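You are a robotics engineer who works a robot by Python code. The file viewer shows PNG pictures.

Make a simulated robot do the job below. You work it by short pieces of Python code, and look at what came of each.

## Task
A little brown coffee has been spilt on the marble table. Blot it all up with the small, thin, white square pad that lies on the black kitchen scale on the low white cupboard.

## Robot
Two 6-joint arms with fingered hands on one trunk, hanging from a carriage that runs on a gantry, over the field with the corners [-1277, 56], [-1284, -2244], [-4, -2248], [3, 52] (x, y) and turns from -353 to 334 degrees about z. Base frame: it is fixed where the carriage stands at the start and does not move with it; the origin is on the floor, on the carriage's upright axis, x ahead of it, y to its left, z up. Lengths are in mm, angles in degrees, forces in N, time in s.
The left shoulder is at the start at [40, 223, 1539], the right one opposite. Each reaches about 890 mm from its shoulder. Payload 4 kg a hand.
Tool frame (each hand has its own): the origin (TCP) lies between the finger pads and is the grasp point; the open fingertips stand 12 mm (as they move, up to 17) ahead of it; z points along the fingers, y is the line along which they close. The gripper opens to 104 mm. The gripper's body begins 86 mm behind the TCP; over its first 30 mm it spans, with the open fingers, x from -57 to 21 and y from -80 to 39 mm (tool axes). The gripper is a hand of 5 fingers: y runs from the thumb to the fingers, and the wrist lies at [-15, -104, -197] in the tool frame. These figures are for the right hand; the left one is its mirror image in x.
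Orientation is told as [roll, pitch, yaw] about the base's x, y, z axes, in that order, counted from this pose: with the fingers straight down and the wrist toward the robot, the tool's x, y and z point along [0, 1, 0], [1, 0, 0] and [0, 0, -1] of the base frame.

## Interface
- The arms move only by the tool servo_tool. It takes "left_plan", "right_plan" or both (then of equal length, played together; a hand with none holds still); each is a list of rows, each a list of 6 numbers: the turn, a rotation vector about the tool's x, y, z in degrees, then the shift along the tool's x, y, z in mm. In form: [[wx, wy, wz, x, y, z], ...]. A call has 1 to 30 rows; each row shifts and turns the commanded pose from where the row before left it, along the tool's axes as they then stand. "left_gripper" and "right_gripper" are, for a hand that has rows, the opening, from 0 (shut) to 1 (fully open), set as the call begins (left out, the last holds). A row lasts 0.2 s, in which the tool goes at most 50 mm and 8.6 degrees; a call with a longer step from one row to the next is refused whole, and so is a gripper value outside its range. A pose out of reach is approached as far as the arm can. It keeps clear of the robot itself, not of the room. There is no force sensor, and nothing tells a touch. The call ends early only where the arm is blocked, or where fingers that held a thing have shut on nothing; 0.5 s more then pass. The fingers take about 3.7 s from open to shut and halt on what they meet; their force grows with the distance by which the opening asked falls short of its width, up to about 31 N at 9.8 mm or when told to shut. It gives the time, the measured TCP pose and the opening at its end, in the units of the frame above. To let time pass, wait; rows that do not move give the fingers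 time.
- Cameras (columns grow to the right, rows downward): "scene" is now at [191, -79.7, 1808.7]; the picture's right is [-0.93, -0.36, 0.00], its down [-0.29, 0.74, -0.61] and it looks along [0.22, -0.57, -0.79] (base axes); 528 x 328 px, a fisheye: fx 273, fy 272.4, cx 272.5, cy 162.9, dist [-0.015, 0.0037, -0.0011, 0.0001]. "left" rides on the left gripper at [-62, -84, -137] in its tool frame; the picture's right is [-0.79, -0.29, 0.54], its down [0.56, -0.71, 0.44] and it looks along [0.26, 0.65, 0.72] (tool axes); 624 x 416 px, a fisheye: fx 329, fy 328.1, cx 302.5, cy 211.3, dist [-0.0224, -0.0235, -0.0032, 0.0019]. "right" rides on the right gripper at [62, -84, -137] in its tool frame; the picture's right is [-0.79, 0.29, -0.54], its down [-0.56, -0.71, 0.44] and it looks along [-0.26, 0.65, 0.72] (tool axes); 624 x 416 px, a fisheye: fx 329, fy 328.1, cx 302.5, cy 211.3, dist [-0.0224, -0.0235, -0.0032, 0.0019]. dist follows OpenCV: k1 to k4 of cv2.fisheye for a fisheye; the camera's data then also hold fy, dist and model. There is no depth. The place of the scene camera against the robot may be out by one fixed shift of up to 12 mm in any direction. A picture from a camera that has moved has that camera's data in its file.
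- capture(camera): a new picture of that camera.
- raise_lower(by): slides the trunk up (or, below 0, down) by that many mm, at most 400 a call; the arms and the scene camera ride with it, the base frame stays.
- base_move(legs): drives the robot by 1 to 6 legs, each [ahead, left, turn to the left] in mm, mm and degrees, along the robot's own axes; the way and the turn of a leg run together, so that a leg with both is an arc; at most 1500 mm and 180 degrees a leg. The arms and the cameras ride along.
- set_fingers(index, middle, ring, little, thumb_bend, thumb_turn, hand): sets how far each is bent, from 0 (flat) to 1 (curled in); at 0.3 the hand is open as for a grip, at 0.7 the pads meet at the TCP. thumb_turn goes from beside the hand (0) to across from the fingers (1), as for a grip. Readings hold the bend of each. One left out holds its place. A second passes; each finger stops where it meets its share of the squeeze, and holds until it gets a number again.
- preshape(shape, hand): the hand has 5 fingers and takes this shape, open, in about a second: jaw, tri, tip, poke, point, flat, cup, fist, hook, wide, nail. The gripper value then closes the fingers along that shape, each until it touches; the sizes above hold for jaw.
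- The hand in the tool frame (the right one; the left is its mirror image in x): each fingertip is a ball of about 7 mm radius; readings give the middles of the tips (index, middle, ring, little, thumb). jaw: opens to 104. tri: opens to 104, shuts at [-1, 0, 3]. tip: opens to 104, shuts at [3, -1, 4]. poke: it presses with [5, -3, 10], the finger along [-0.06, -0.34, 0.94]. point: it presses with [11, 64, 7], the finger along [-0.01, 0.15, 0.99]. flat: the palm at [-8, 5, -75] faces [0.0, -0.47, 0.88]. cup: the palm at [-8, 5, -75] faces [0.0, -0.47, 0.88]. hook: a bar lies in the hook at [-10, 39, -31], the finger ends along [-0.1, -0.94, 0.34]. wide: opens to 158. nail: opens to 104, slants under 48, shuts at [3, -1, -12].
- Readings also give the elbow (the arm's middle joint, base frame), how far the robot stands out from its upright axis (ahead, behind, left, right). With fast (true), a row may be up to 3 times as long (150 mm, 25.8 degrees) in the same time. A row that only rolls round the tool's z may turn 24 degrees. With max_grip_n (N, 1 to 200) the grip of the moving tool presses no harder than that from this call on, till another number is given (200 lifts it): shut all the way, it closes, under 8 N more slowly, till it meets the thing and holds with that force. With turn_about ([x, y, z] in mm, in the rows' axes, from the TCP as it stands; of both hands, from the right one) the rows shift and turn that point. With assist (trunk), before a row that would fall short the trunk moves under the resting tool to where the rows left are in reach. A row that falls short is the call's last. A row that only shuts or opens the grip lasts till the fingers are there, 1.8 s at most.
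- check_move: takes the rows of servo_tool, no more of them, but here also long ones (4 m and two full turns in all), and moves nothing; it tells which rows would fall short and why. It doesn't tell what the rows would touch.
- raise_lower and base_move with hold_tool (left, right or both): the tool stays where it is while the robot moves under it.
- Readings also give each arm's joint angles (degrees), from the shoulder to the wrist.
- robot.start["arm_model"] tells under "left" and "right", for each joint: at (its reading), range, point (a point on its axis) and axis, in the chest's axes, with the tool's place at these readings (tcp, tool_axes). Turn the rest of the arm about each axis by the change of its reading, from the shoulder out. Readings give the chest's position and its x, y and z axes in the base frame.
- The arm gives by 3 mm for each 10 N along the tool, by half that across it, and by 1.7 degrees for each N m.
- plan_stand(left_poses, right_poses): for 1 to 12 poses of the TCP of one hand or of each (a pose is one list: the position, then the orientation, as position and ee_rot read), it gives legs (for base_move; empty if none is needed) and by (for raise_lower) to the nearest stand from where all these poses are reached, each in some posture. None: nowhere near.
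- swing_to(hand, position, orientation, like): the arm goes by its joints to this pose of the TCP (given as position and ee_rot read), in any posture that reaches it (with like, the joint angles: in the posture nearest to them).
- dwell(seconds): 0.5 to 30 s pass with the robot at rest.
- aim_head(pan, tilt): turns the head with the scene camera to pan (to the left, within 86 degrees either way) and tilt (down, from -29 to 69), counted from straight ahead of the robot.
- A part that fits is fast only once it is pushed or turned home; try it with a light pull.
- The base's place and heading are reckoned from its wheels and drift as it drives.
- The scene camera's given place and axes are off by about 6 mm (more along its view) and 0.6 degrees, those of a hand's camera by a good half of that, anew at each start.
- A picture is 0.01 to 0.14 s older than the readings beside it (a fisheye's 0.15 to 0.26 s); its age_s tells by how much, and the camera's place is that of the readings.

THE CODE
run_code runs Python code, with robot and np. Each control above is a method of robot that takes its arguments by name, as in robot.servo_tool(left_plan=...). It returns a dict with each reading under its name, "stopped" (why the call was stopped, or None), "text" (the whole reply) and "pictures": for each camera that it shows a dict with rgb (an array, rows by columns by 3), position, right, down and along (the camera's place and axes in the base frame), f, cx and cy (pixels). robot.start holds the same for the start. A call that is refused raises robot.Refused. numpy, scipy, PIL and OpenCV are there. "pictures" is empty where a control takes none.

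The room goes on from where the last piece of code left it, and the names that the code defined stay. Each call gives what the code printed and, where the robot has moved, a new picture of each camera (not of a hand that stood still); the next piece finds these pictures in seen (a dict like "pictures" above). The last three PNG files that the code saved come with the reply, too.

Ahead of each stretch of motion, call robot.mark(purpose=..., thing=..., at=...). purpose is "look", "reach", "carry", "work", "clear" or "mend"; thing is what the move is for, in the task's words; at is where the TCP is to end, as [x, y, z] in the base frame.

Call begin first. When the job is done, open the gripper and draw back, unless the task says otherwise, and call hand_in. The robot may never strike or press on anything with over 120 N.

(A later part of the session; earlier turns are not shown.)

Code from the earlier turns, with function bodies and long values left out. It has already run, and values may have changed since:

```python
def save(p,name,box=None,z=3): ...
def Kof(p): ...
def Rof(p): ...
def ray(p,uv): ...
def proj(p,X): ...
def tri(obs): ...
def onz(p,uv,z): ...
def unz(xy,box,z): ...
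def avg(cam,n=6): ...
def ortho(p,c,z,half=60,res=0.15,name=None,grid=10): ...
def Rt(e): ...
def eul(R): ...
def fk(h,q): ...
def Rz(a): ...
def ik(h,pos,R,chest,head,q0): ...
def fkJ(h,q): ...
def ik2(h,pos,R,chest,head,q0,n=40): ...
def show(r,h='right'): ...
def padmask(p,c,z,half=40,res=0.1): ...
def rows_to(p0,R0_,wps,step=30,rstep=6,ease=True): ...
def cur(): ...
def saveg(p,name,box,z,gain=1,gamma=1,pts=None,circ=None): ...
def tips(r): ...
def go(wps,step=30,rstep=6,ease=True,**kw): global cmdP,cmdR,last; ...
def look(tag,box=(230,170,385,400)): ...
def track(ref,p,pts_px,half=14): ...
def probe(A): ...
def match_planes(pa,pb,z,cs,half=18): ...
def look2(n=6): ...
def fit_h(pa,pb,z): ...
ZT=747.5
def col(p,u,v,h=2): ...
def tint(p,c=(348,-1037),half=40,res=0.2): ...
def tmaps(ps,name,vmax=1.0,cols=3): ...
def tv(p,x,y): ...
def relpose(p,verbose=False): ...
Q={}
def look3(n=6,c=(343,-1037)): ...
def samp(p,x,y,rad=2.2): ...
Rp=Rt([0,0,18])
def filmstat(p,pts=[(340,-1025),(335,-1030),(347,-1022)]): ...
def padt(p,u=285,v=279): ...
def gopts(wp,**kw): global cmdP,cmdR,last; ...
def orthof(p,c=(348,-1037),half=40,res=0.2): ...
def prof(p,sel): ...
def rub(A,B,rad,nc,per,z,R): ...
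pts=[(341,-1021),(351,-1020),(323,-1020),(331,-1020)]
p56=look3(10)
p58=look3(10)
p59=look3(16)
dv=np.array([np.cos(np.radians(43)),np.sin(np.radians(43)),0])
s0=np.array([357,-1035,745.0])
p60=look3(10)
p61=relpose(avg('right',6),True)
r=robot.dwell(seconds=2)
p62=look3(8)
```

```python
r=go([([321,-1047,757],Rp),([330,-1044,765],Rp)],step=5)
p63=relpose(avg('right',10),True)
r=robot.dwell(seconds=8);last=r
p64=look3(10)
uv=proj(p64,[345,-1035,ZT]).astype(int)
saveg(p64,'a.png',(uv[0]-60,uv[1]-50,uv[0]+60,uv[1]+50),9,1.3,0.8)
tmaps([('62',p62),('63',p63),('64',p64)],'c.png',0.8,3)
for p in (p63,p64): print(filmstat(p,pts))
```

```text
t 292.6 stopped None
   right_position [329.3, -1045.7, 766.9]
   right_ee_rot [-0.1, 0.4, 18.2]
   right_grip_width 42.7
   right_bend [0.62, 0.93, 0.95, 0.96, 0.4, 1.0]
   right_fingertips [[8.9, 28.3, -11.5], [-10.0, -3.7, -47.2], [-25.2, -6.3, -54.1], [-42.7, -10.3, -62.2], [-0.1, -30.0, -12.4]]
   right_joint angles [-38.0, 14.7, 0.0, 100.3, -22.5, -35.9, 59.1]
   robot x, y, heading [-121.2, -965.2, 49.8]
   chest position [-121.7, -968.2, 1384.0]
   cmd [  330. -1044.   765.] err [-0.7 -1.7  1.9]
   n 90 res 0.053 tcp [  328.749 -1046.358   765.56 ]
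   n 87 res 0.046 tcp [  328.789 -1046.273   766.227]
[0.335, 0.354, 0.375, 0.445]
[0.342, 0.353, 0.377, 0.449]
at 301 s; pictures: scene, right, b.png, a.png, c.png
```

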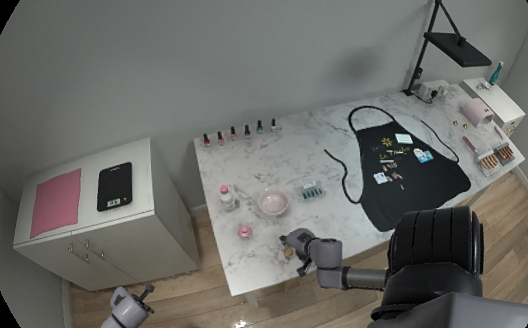

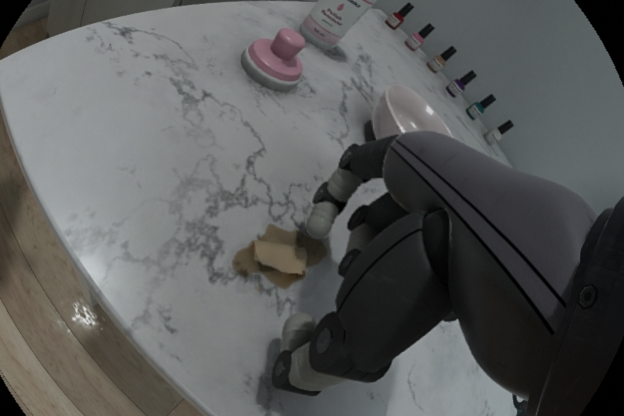

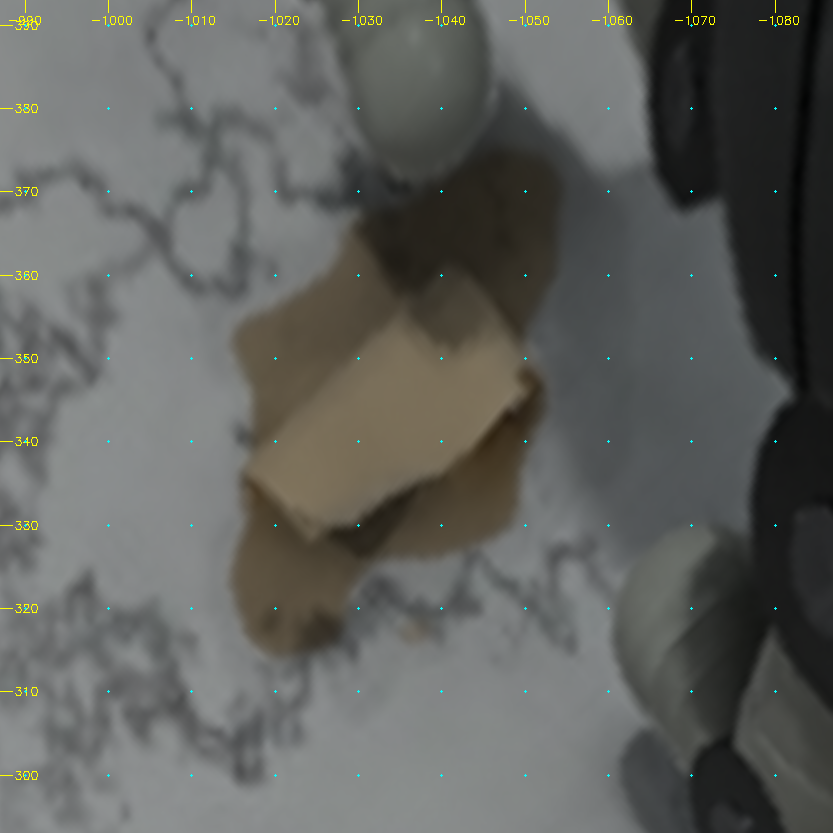

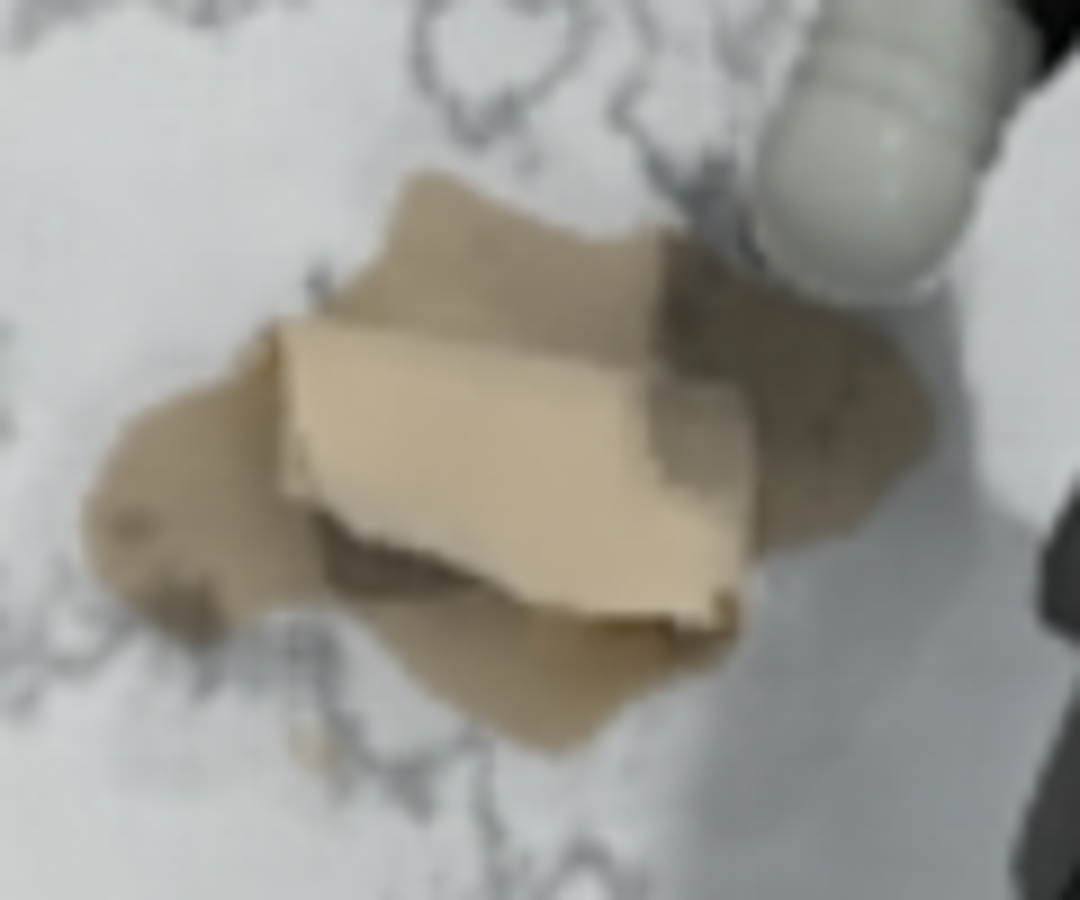

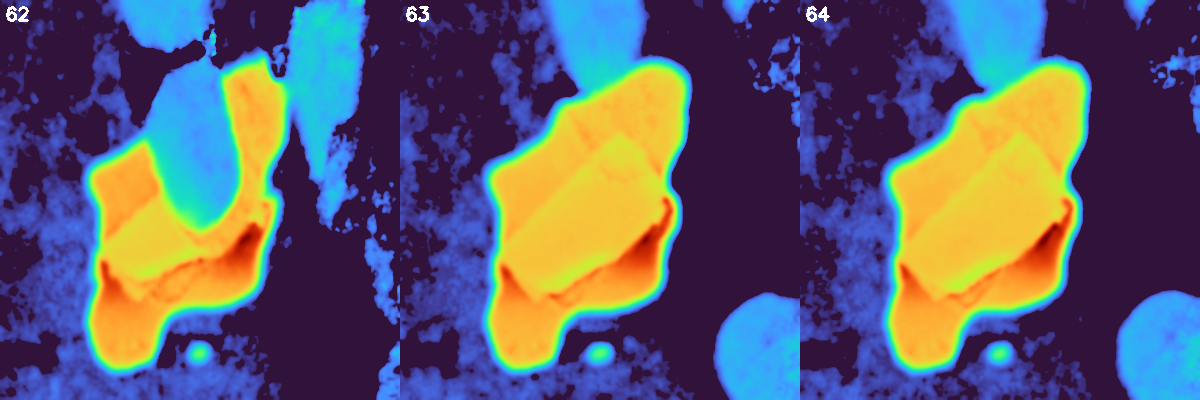

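```python
robot.mark(purpose='work',thing='dab the pad flat on the coffee film',at=[312,-1040,745])
r=go([([313,-1040,757],Rp),([311.5,-1039.5,741],Rp)],step=5)
r=robot.dwell(seconds=2);last=r
p65=look3(8)
saveg(p65,'a.png',(245,155,395,305),7,1.3,0.8)
tmaps([('64',p64),('65',p65)],'c.png',0.8,2)
pts2=[(351,-1020),(321,-1020),(367,-1046),(331,-1042)]
for p in (p64,p65): print(filmstat(p,pts2))
```

```text
t 302.9 stopped None
   right_position [313.7, -1038.9, 745.5]
   right_ee_rot [0.0, 0.0, 18.1]
   right_grip_width 42.6
   right_bend [0.64, 0.93, 0.95, 0.96, 0.4, 1.0]
   right_fingertips [[8.4, 26.4, -13.5], [-10.0, -3.7, -47.2], [-25.2, -6.3, -54.1], [-42.7, -10.3, -62.2], [-0.1, -30.0, -12.4]]
   right_joint angles [-37.1, 10.8, 0.0, 95.6, -28.0, -31.9, 61.1]
   robot x, y, heading [-121.2, -965.2, 49.8]
   chest position [-121.4, -968.3, 1384.2]
   cmd [  311.5 -1039.5   741. ] err [2.2 0.6 4.5]
   n 79 res 0.048 tcp [  311.222 -1040.016   744.776]
[0.353, 0.371, 0.359, 0.409]
[0.054, 0.245, 0.033, 0.004]
at 305 s; pictures: scene, right, b.png, a.png, c.png
```

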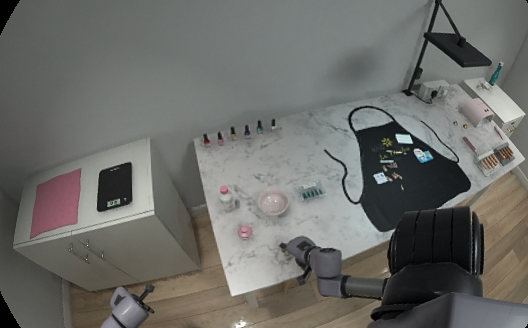

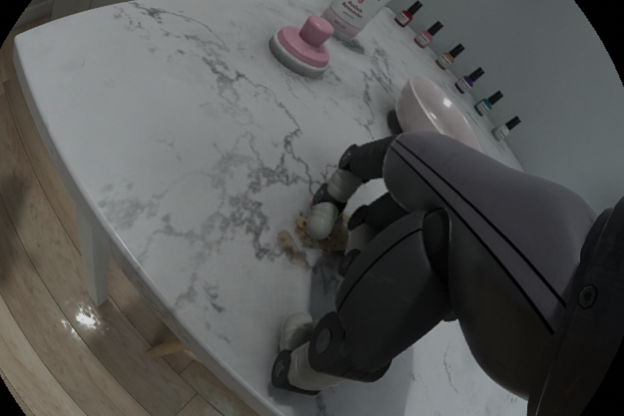

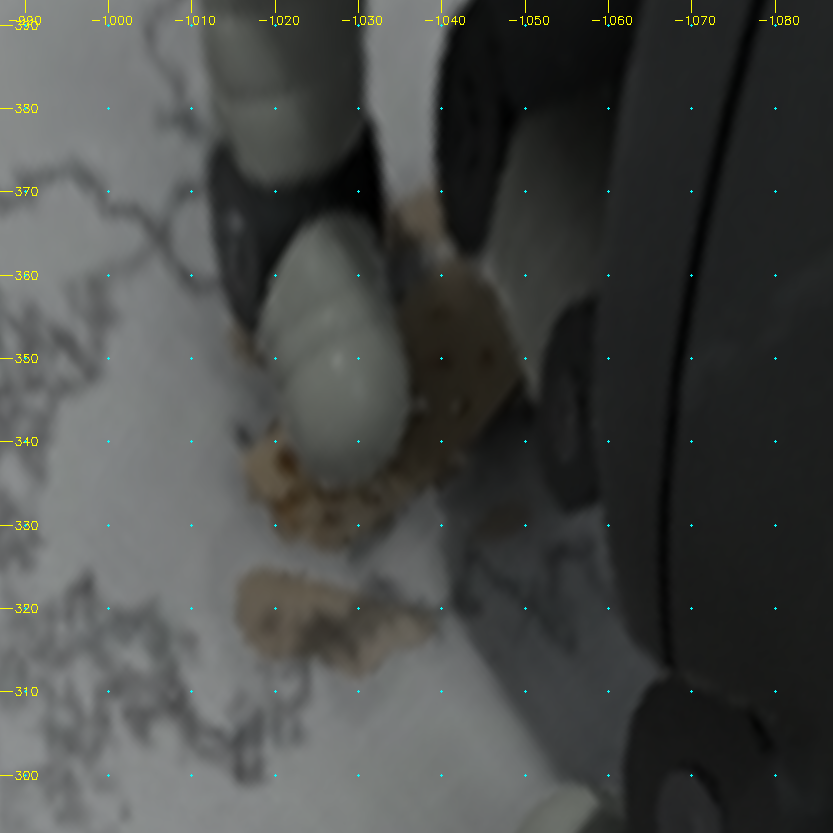

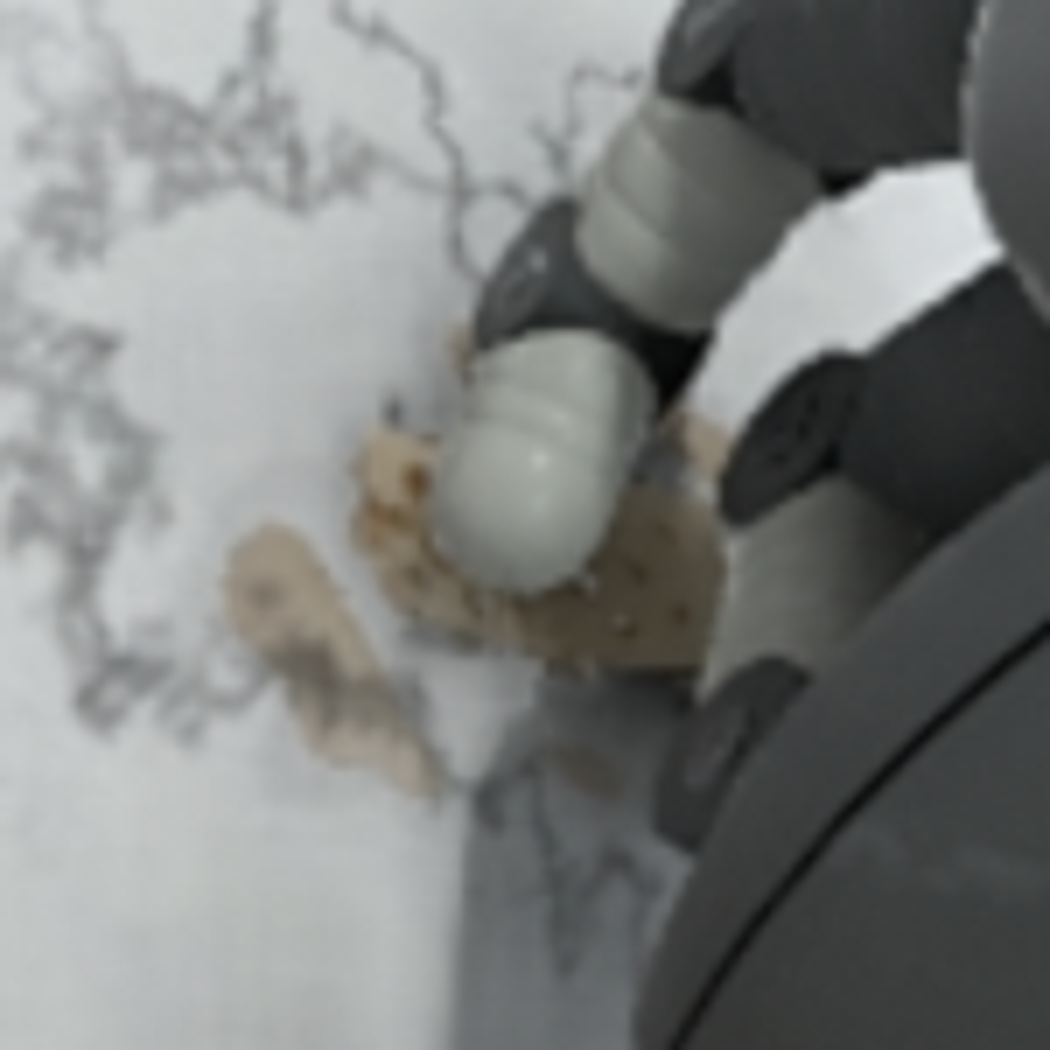

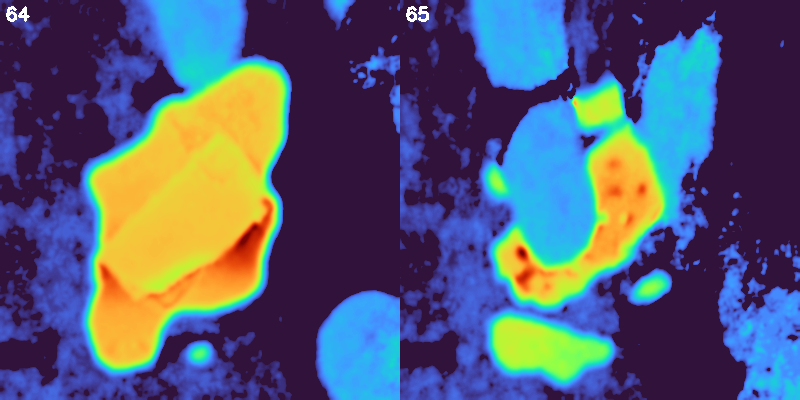

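```python
robot.mark(purpose="work", thing="white pad on the spilt coffee", at=[311.5,-1039.5,760])
r=go([(np.array([311.5,-1039.5,760.]),Rp)],step=6)
show(r)
robot.dwell(seconds=2)
p66=look3(6)
tmaps([('64',p64),('65',p65),('66',p66)],'c.png',0.6,3)
print(filmstat(p66,pts2))
```

```text
t 306.4 stopped None
   right_position [311.9, -1041.2, 759.9]
   right_ee_rot [0.0, 0.4, 18.2]
   right_grip_width 43.0
   right_bend [0.63, 0.93, 0.95, 0.96, 0.4, 1.0]
   right_fingertips [[7.7, 28.3, -11.7], [-10.0, -3.7, -47.2], [-25.2, -6.3, -54.1], [-42.7, -10.3, -62.2], [-0.6, -29.2, -13.4]]
   right_joint angles [-38.6, 11.4, 0.0, 99.9, -25.7, -34.8, 59.1]
   robot x, y, heading [-121.2, -965.2, 49.8]
   chest position [-121.7, -968.1, 1384.0]
   cmd [  311.5 -1039.5   760. ] err [ 0.4 -1.7 -0.1]
t 306.4 stopped None
   right_position [311.9, -1041.2, 759.9]
   right_ee_rot [0.0, 0.4, 18.2]
   right_grip_width 43.0
   right_bend [0.63, 0.93, 0.95, 0.96, 0.4, 1.0]
   right_fingertips [[7.7, 28.3, -11.7], [-10.0, -3.7, -47.2], [-25.2, -6.3, -54.1], [-42.7, -10.3, -62.2], [-0.6, -29.2, -13.4]]
   right_joint angles [-38.6, 11.4, 0.0, 99.9, -25.7, -34.8, 59.1]
   robot x, y, heading [-121.2, -965.2, 49.8]
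   chest position [-121.7, -968.1, 1384.0]
   n 86 res 0.044 tcp [  309.864 -1041.191   759.947]
[0.071, 0.228, 0.122, 0.155]
at 308 s; pictures: scene, right, b.png, c.png
```

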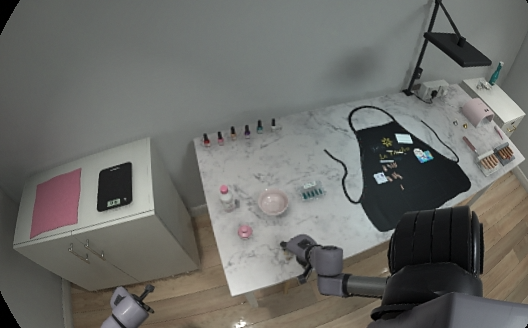

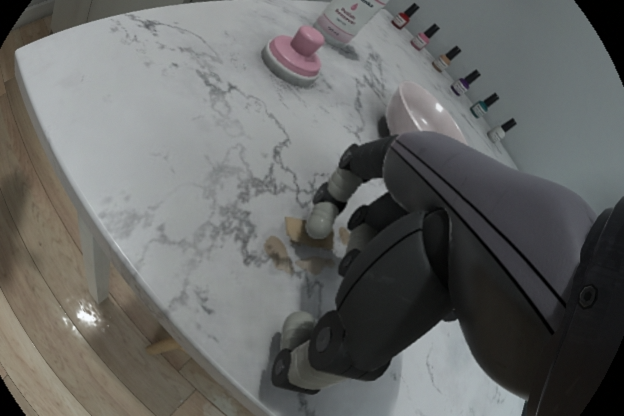

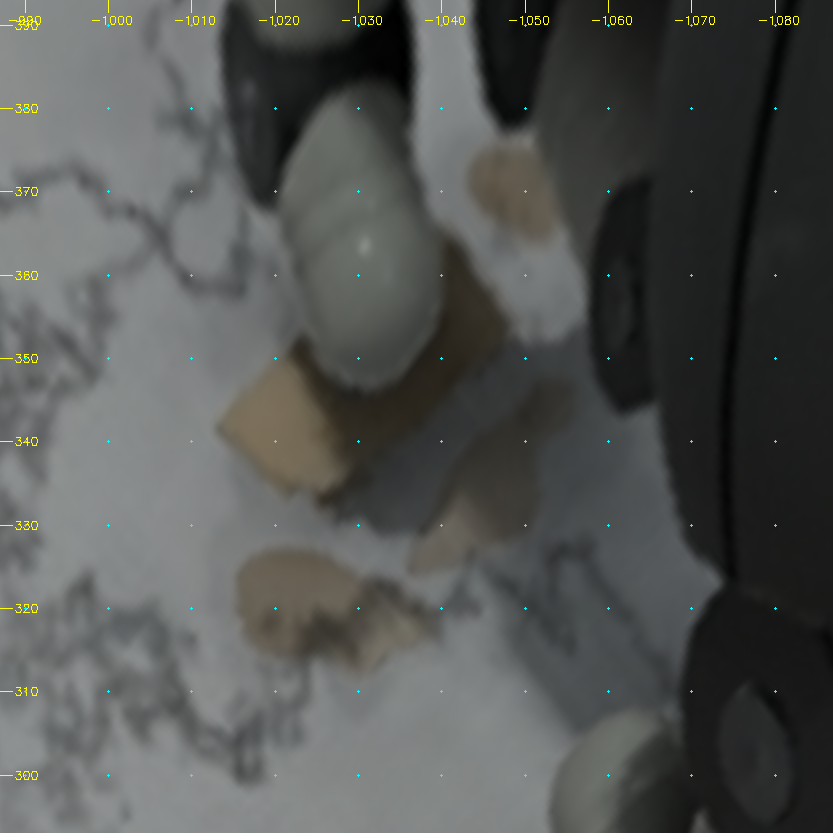

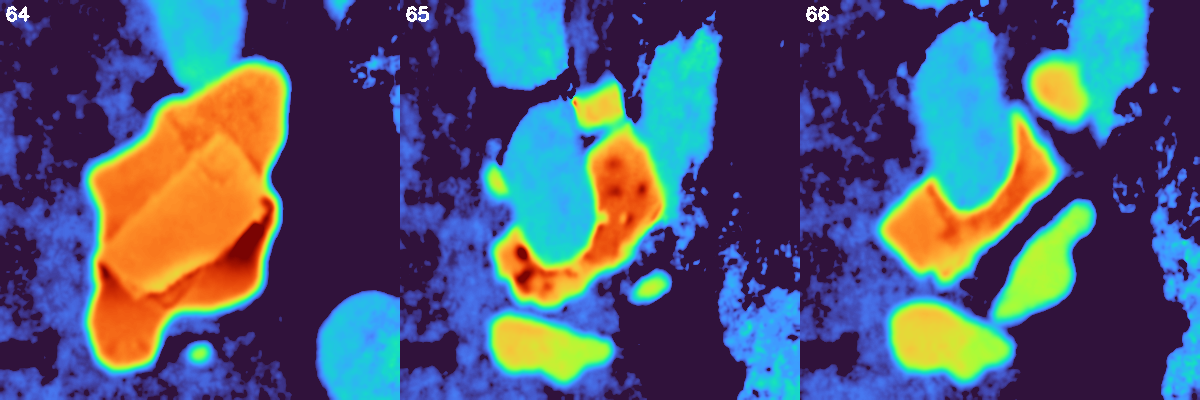

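```python
robot.dwell(seconds=4)
p67=look3(8)
saveg(p67,'a.png',(240,170,380,310),6,1.6,0.9)
tmaps([('65',p65),('66',p66),('67',p67)],'c.png',0.6,3)
print(filmstat(p67,pts2))
```

```text
n 85 res 0.053 tcp [  309.854 -1041.196   759.972]
[0.073, 0.228, 0.114, 0.155]
at 312 s; pictures: scene, b.png, a.png, c.png
```

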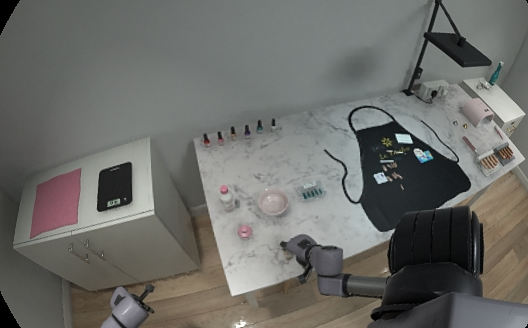

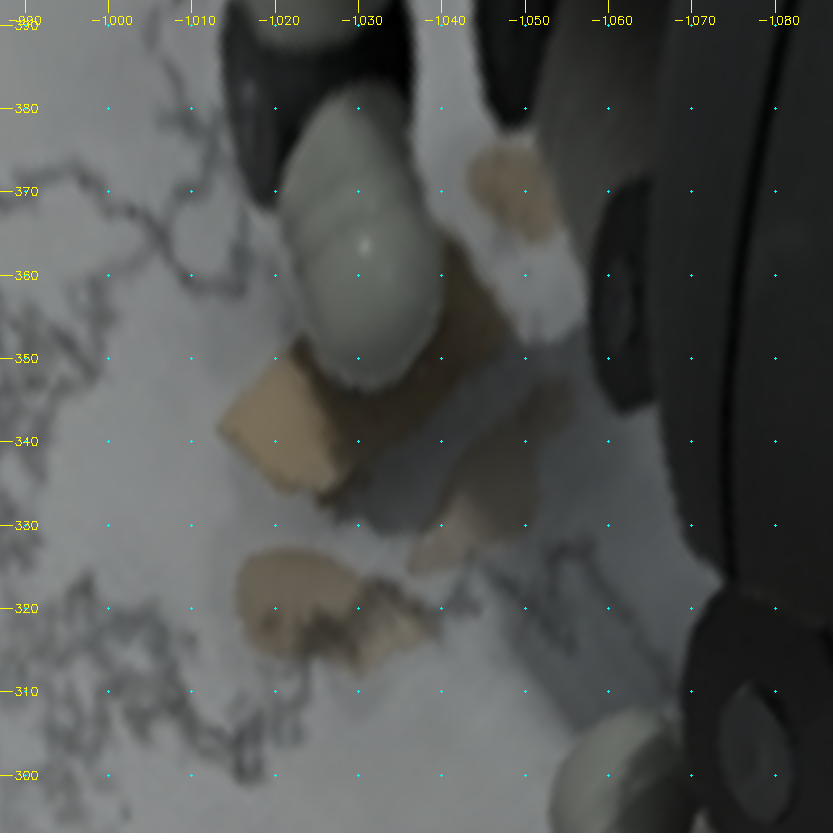

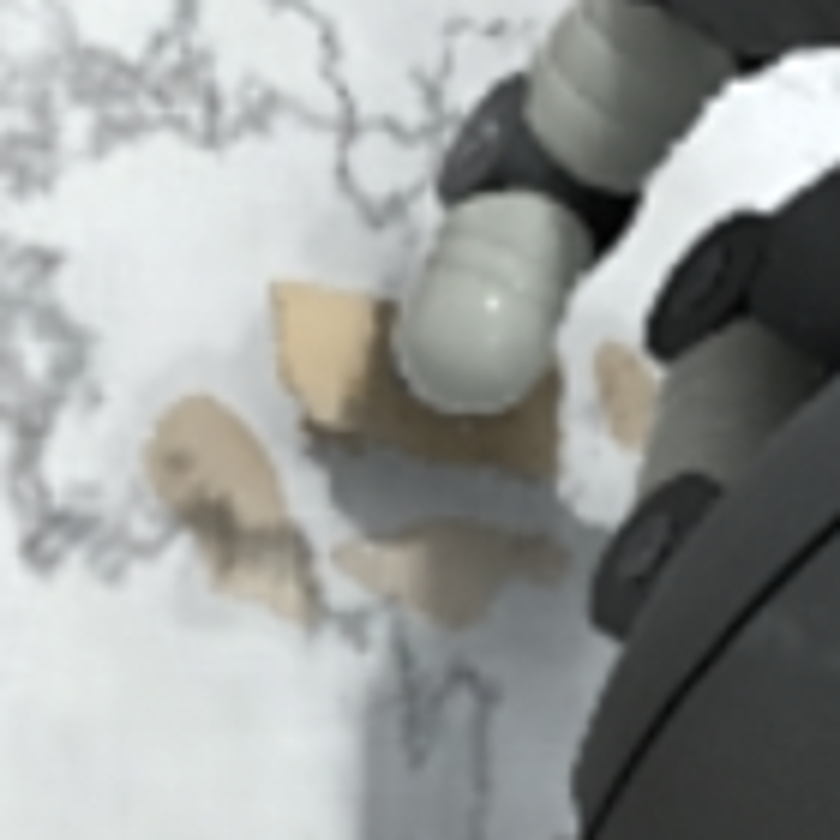

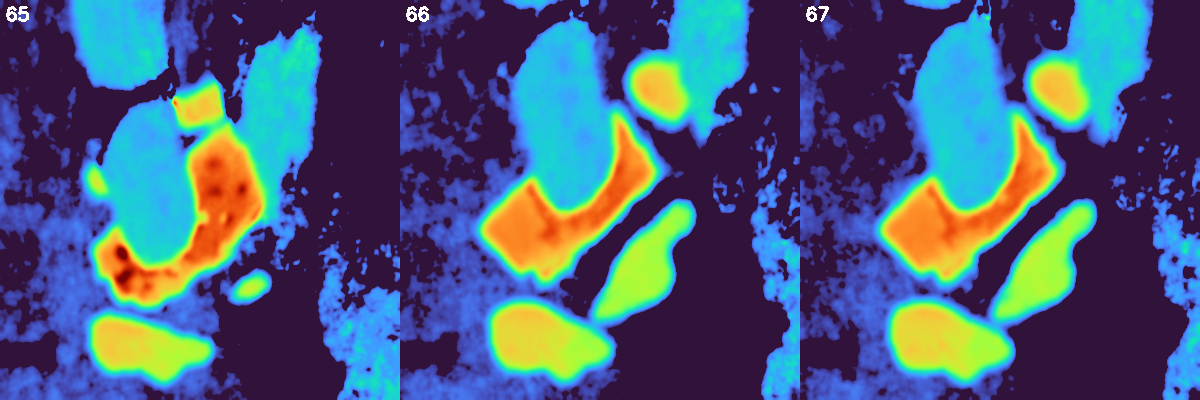

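```python
import re
names=sorted([k for k in globals() if re.fullmatch(r'p\d+',k) and isinstance(globals()[k],dict)],key=lambda s:int(s[1:]))
print(names)
sel=[n for n in names if int(n[1:])>=10]
import inspect
h=len(sel)//2
tmaps([(n,globals()[n]) for n in sel[:h]],'a.png',0.9,6)
tmaps([(n,globals()[n]) for n in sel[h:]],'c.png',0.9,6)
from PIL import Image
for f in ('a.png','c.png'):
    im=Image.open(f); print(im.size); im.resize((int(im.size[0]*0.66),int(im.size[1]*0.66))).save(f)
```

```text
['p10', 'p11', 'p12', 'p13', 'p14', 'p15', 'p16', 'p17', 'p18', 'p19', 'p20', 'p21', 'p22', 'p23', 'p24', 'p25', 'p26', 'p27', 'p28', 'p29', 'p30', 'p31', 'p32', 'p33', 'p34', 'p35', 'p36', 'p37', 'p38', 'p39', 'p40', 'p41', 'p42', 'p43', 'p44', 'p45', 'p46', 'p47', 'p48', 'p49', 'p50', 'p51', 'p52', 'p53', 'p54', 'p55', 'p56', 'p57', 'p58', 'p59', 'p60', 'p61', 'p62', 'p63', 'p64', 'p65', 'p66', 'p67']
(2400, 2000)
(2400, 2000)
at 312 s; pictures: a.png, c.png
```

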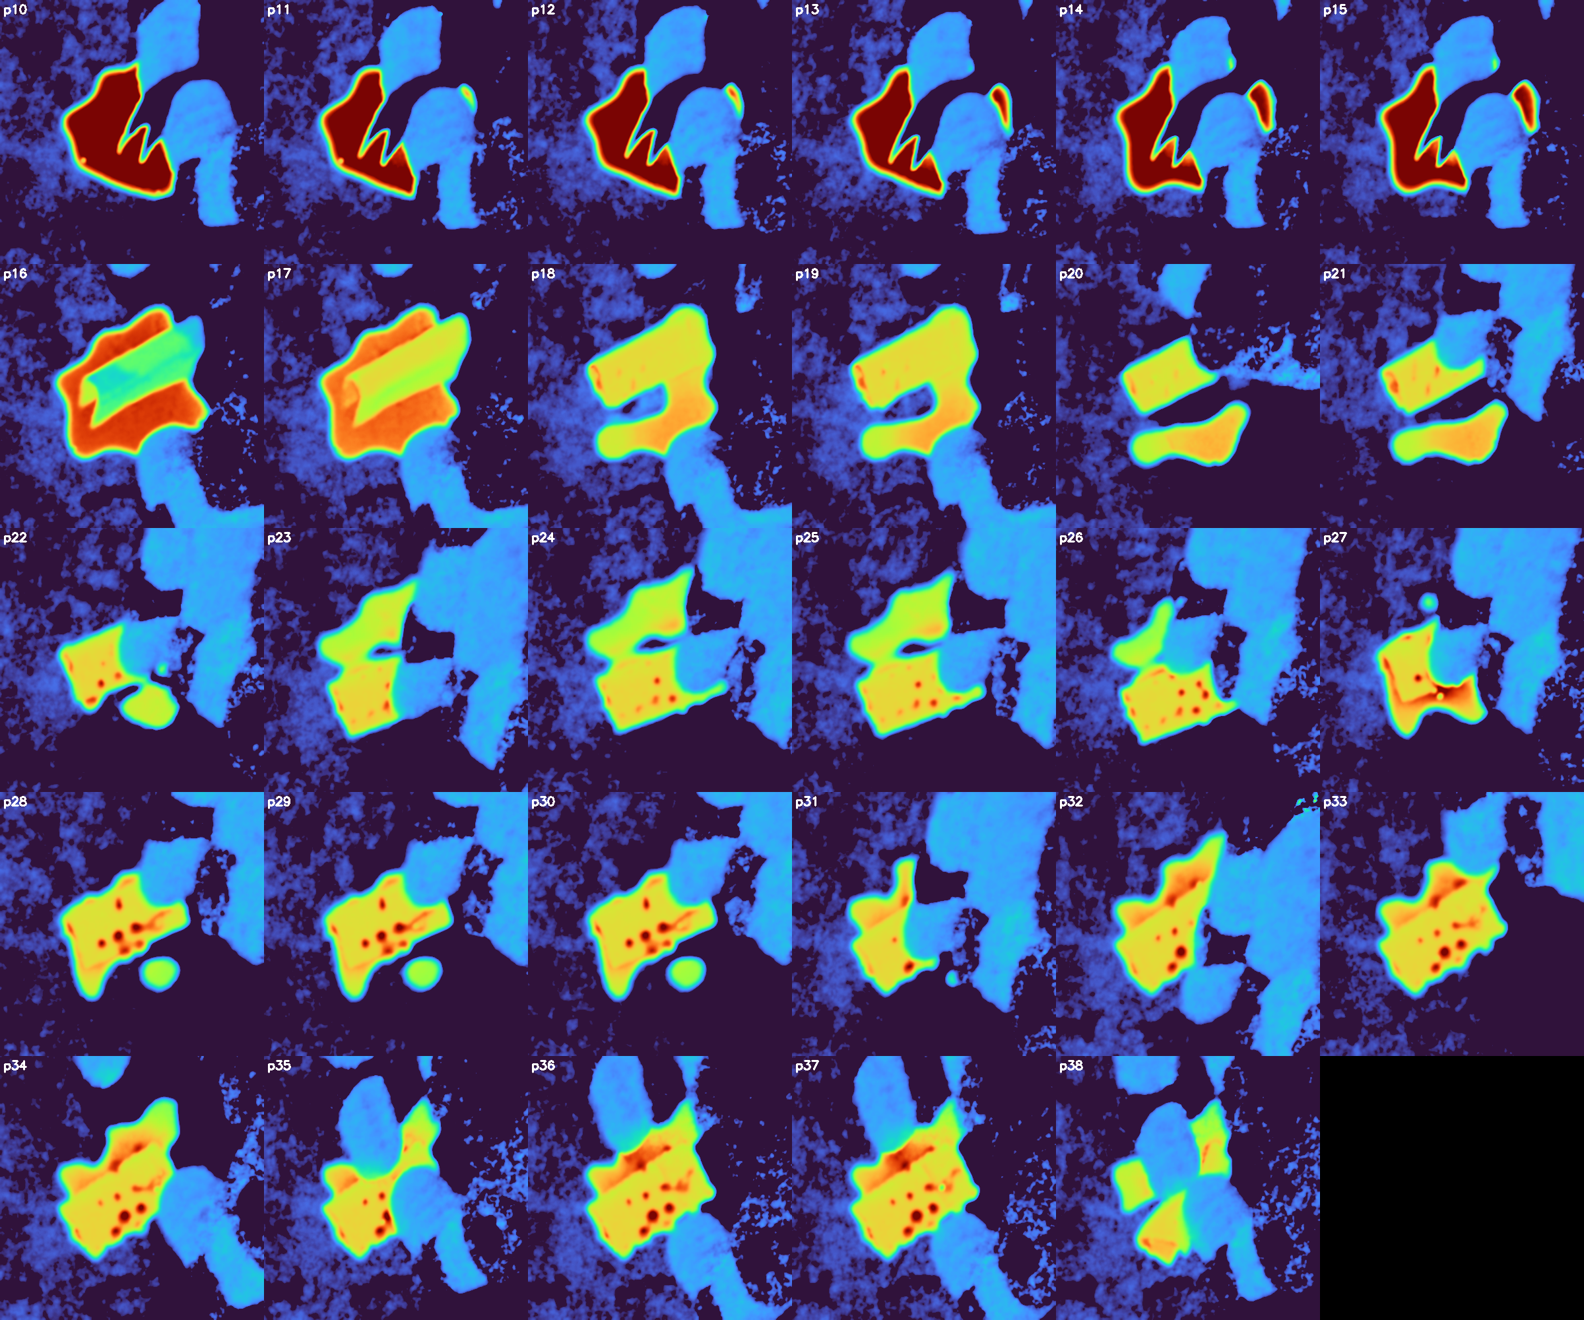

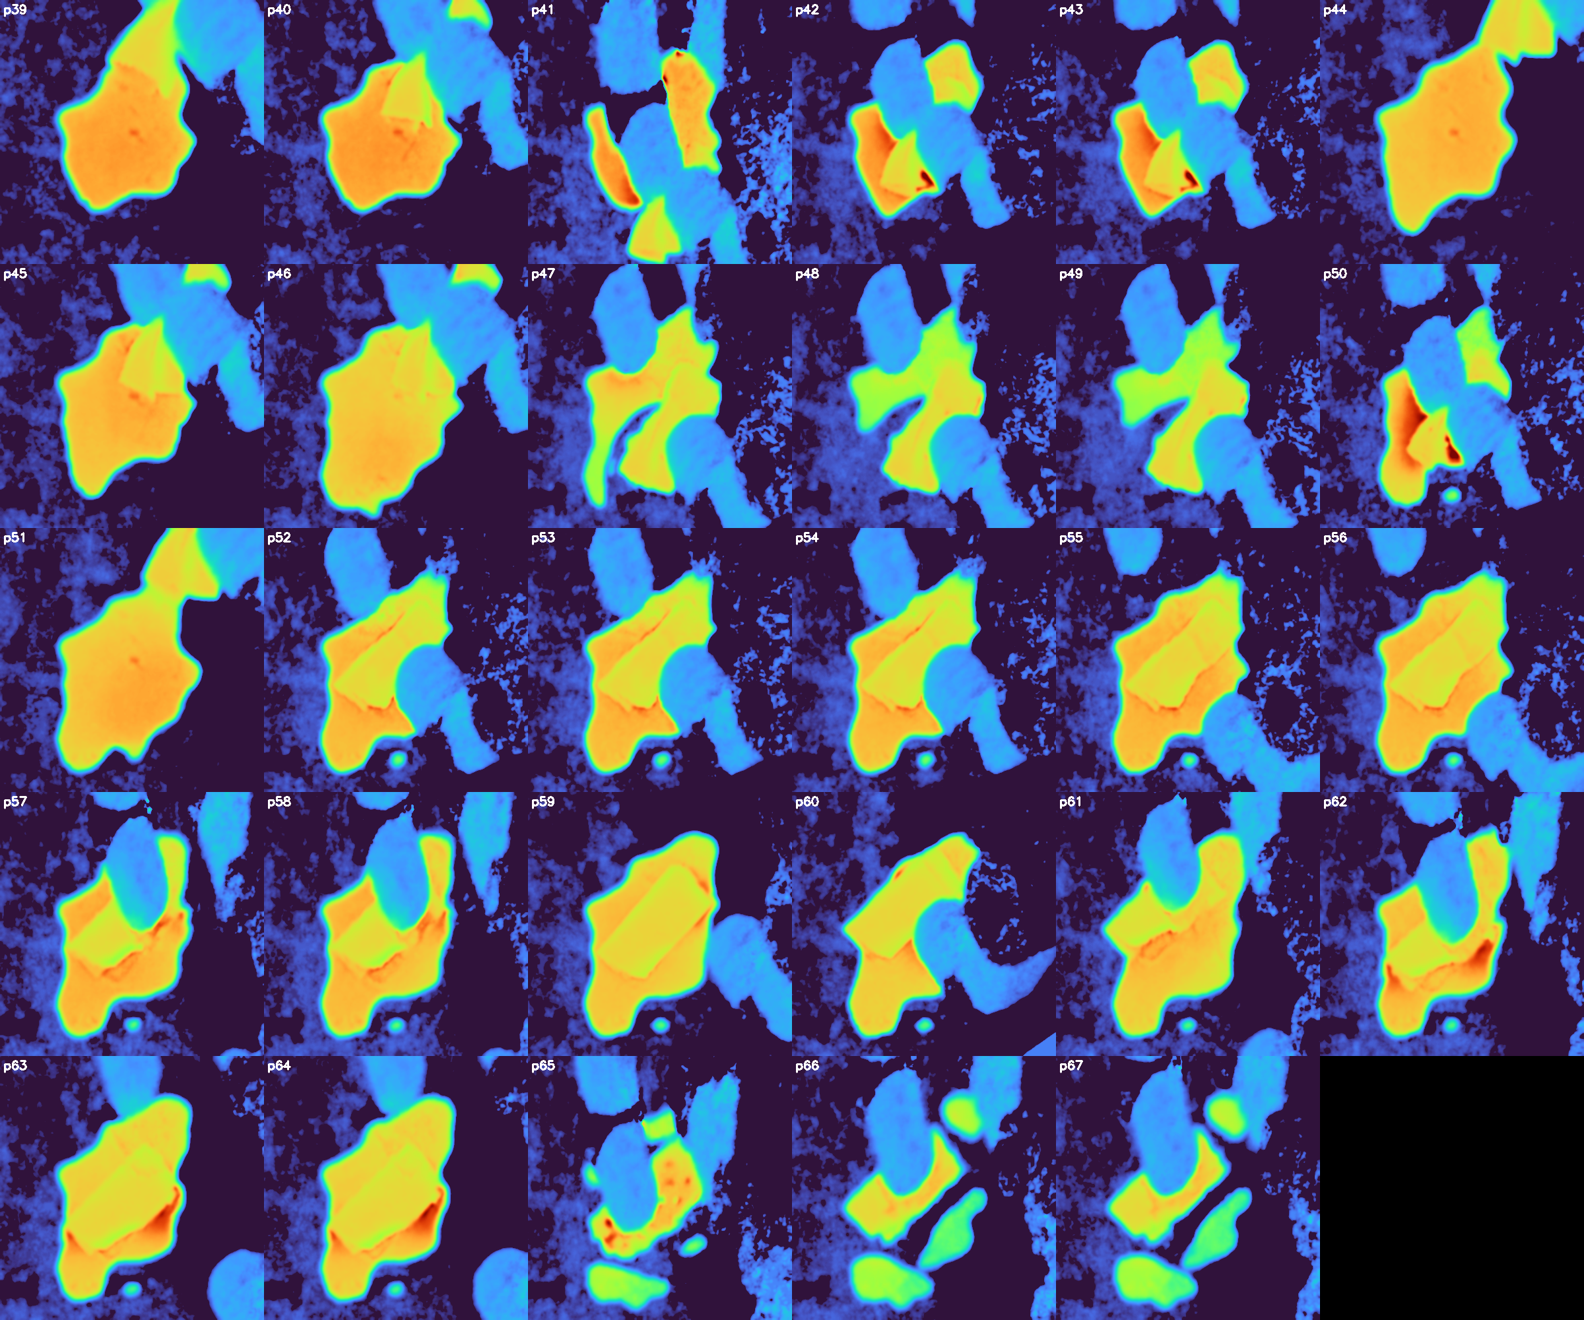

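```python
robot.mark(purpose="work", thing="white pad on the spilt coffee", at=[329.5,-1042.5,745.6])
r=go([(np.array([338,-1040.3,757.]),Rp),(np.array([341.5,-1040.2,752.]),Rp),(np.array([341.5,-1040.2,745.6]),Rp)],step=7)
p68=look3(4)
saveg(p68,'a.png',(240,170,380,310),6,1.6,0.9)
```

```text
t 314.5 stopped None
   right_position [342.4, -1040.3, 744.4]
   right_ee_rot [0.0, 0.4, 18.2]
   right_grip_width 43.0
   right_bend [0.63, 0.93, 0.95, 0.96, 0.4, 1.0]
   right_fingertips [[7.7, 28.3, -11.7], [-10.0, -3.7, -47.2], [-25.2, -6.3, -54.1], [-42.7, -10.3, -62.2], [-0.6, -29.2, -13.4]]
   right_joint angles [-34.4, 14.2, 0.0, 94.5, -22.9, -33.4, 59.1]
   robot x, y, heading [-121.2, -965.2, 49.8]
   chest position [-121.6, -968.1, 1384.0]
   cmd [  341.5 -1040.2   745.6] err [ 0.9 -0.1 -1.2]
   n 85 res 0.055 tcp [  340.039 -1040.977   745.881]
at 314 s; pictures: scene, right, b.png, a.png
```

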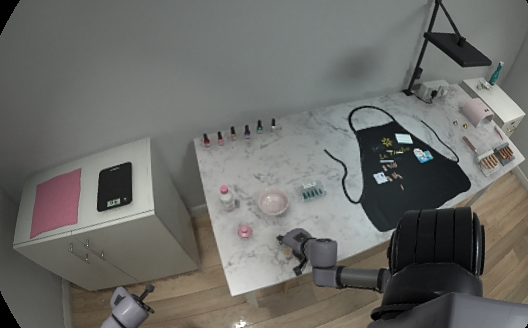

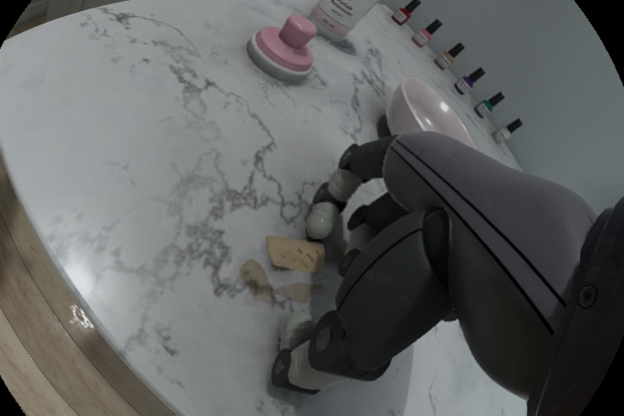

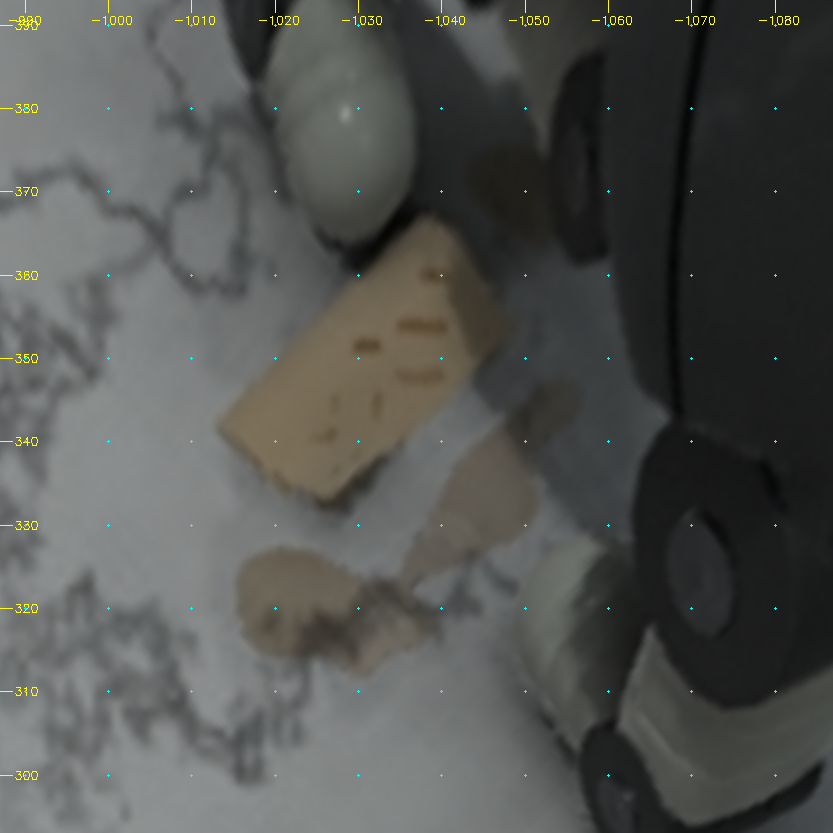

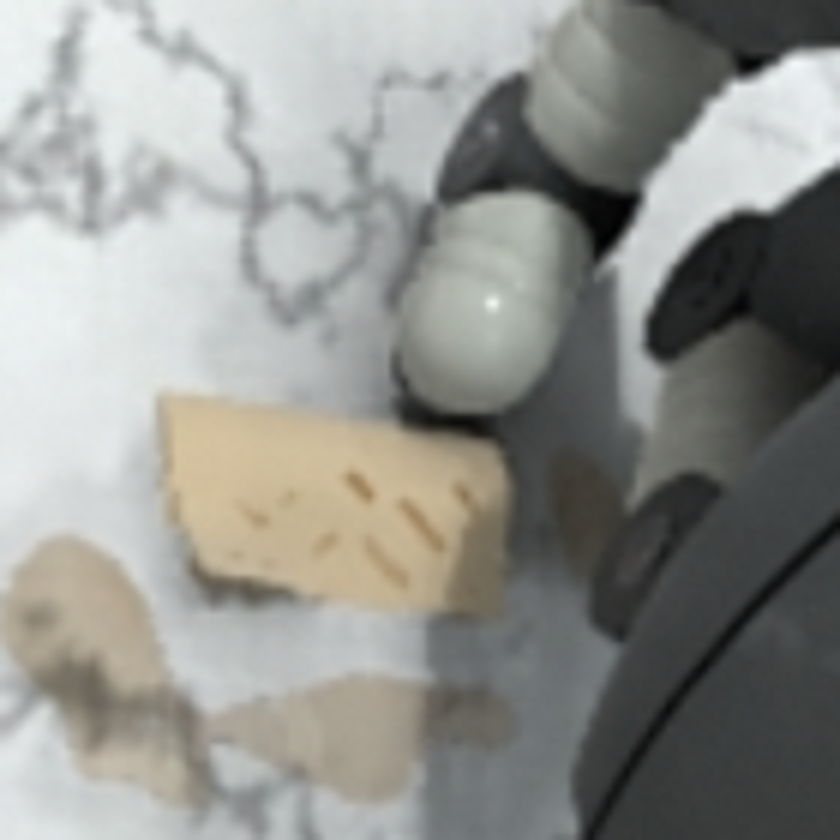

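```python
robot.mark(purpose="work", thing="white pad on the spilt coffee", at=[319.5,-1044.2,745.4])
r=go([(np.array([319.5,-1044.2,745.4]),Rp)],step=1.5)
robot.dwell(seconds=3)
p69=look3(6)
saveg(p69,'a.png',(240,170,380,310),6,1.6,0.9)
tmaps([('67',p67),('68',p68),('69',p69)],'c.png',0.6,3)
```

```text
t 318.0 stopped None
   right_position [319.5, -1045.0, 746.5]
   right_ee_rot [0.0, 0.4, 18.1]
   right_grip_width 43.0
   right_bend [0.63, 0.93, 0.95, 0.96, 0.4, 1.0]
   right_fingertips [[7.7, 28.3, -11.7], [-10.0, -3.7, -47.2], [-25.2, -6.3, -54.1], [-42.7, -10.3, -62.2], [-0.6, -29.2, -13.4]]
   right_joint angles [-37.1, 12.4, 0.0, 95.9, -26.2, -32.5, 60.8]
   robot x, y, heading [-121.2, -965.2, 49.8]
   chest position [-121.7, -968.1, 1384.0]
   cmd [  319.5 -1044.2   745.4] err [ 0.  -0.8  1.1]
   n 83 res 0.052 tcp [  317.695 -1045.203   746.324]
at 321 s; pictures: scene, right, b.png, a.png, c.png
```

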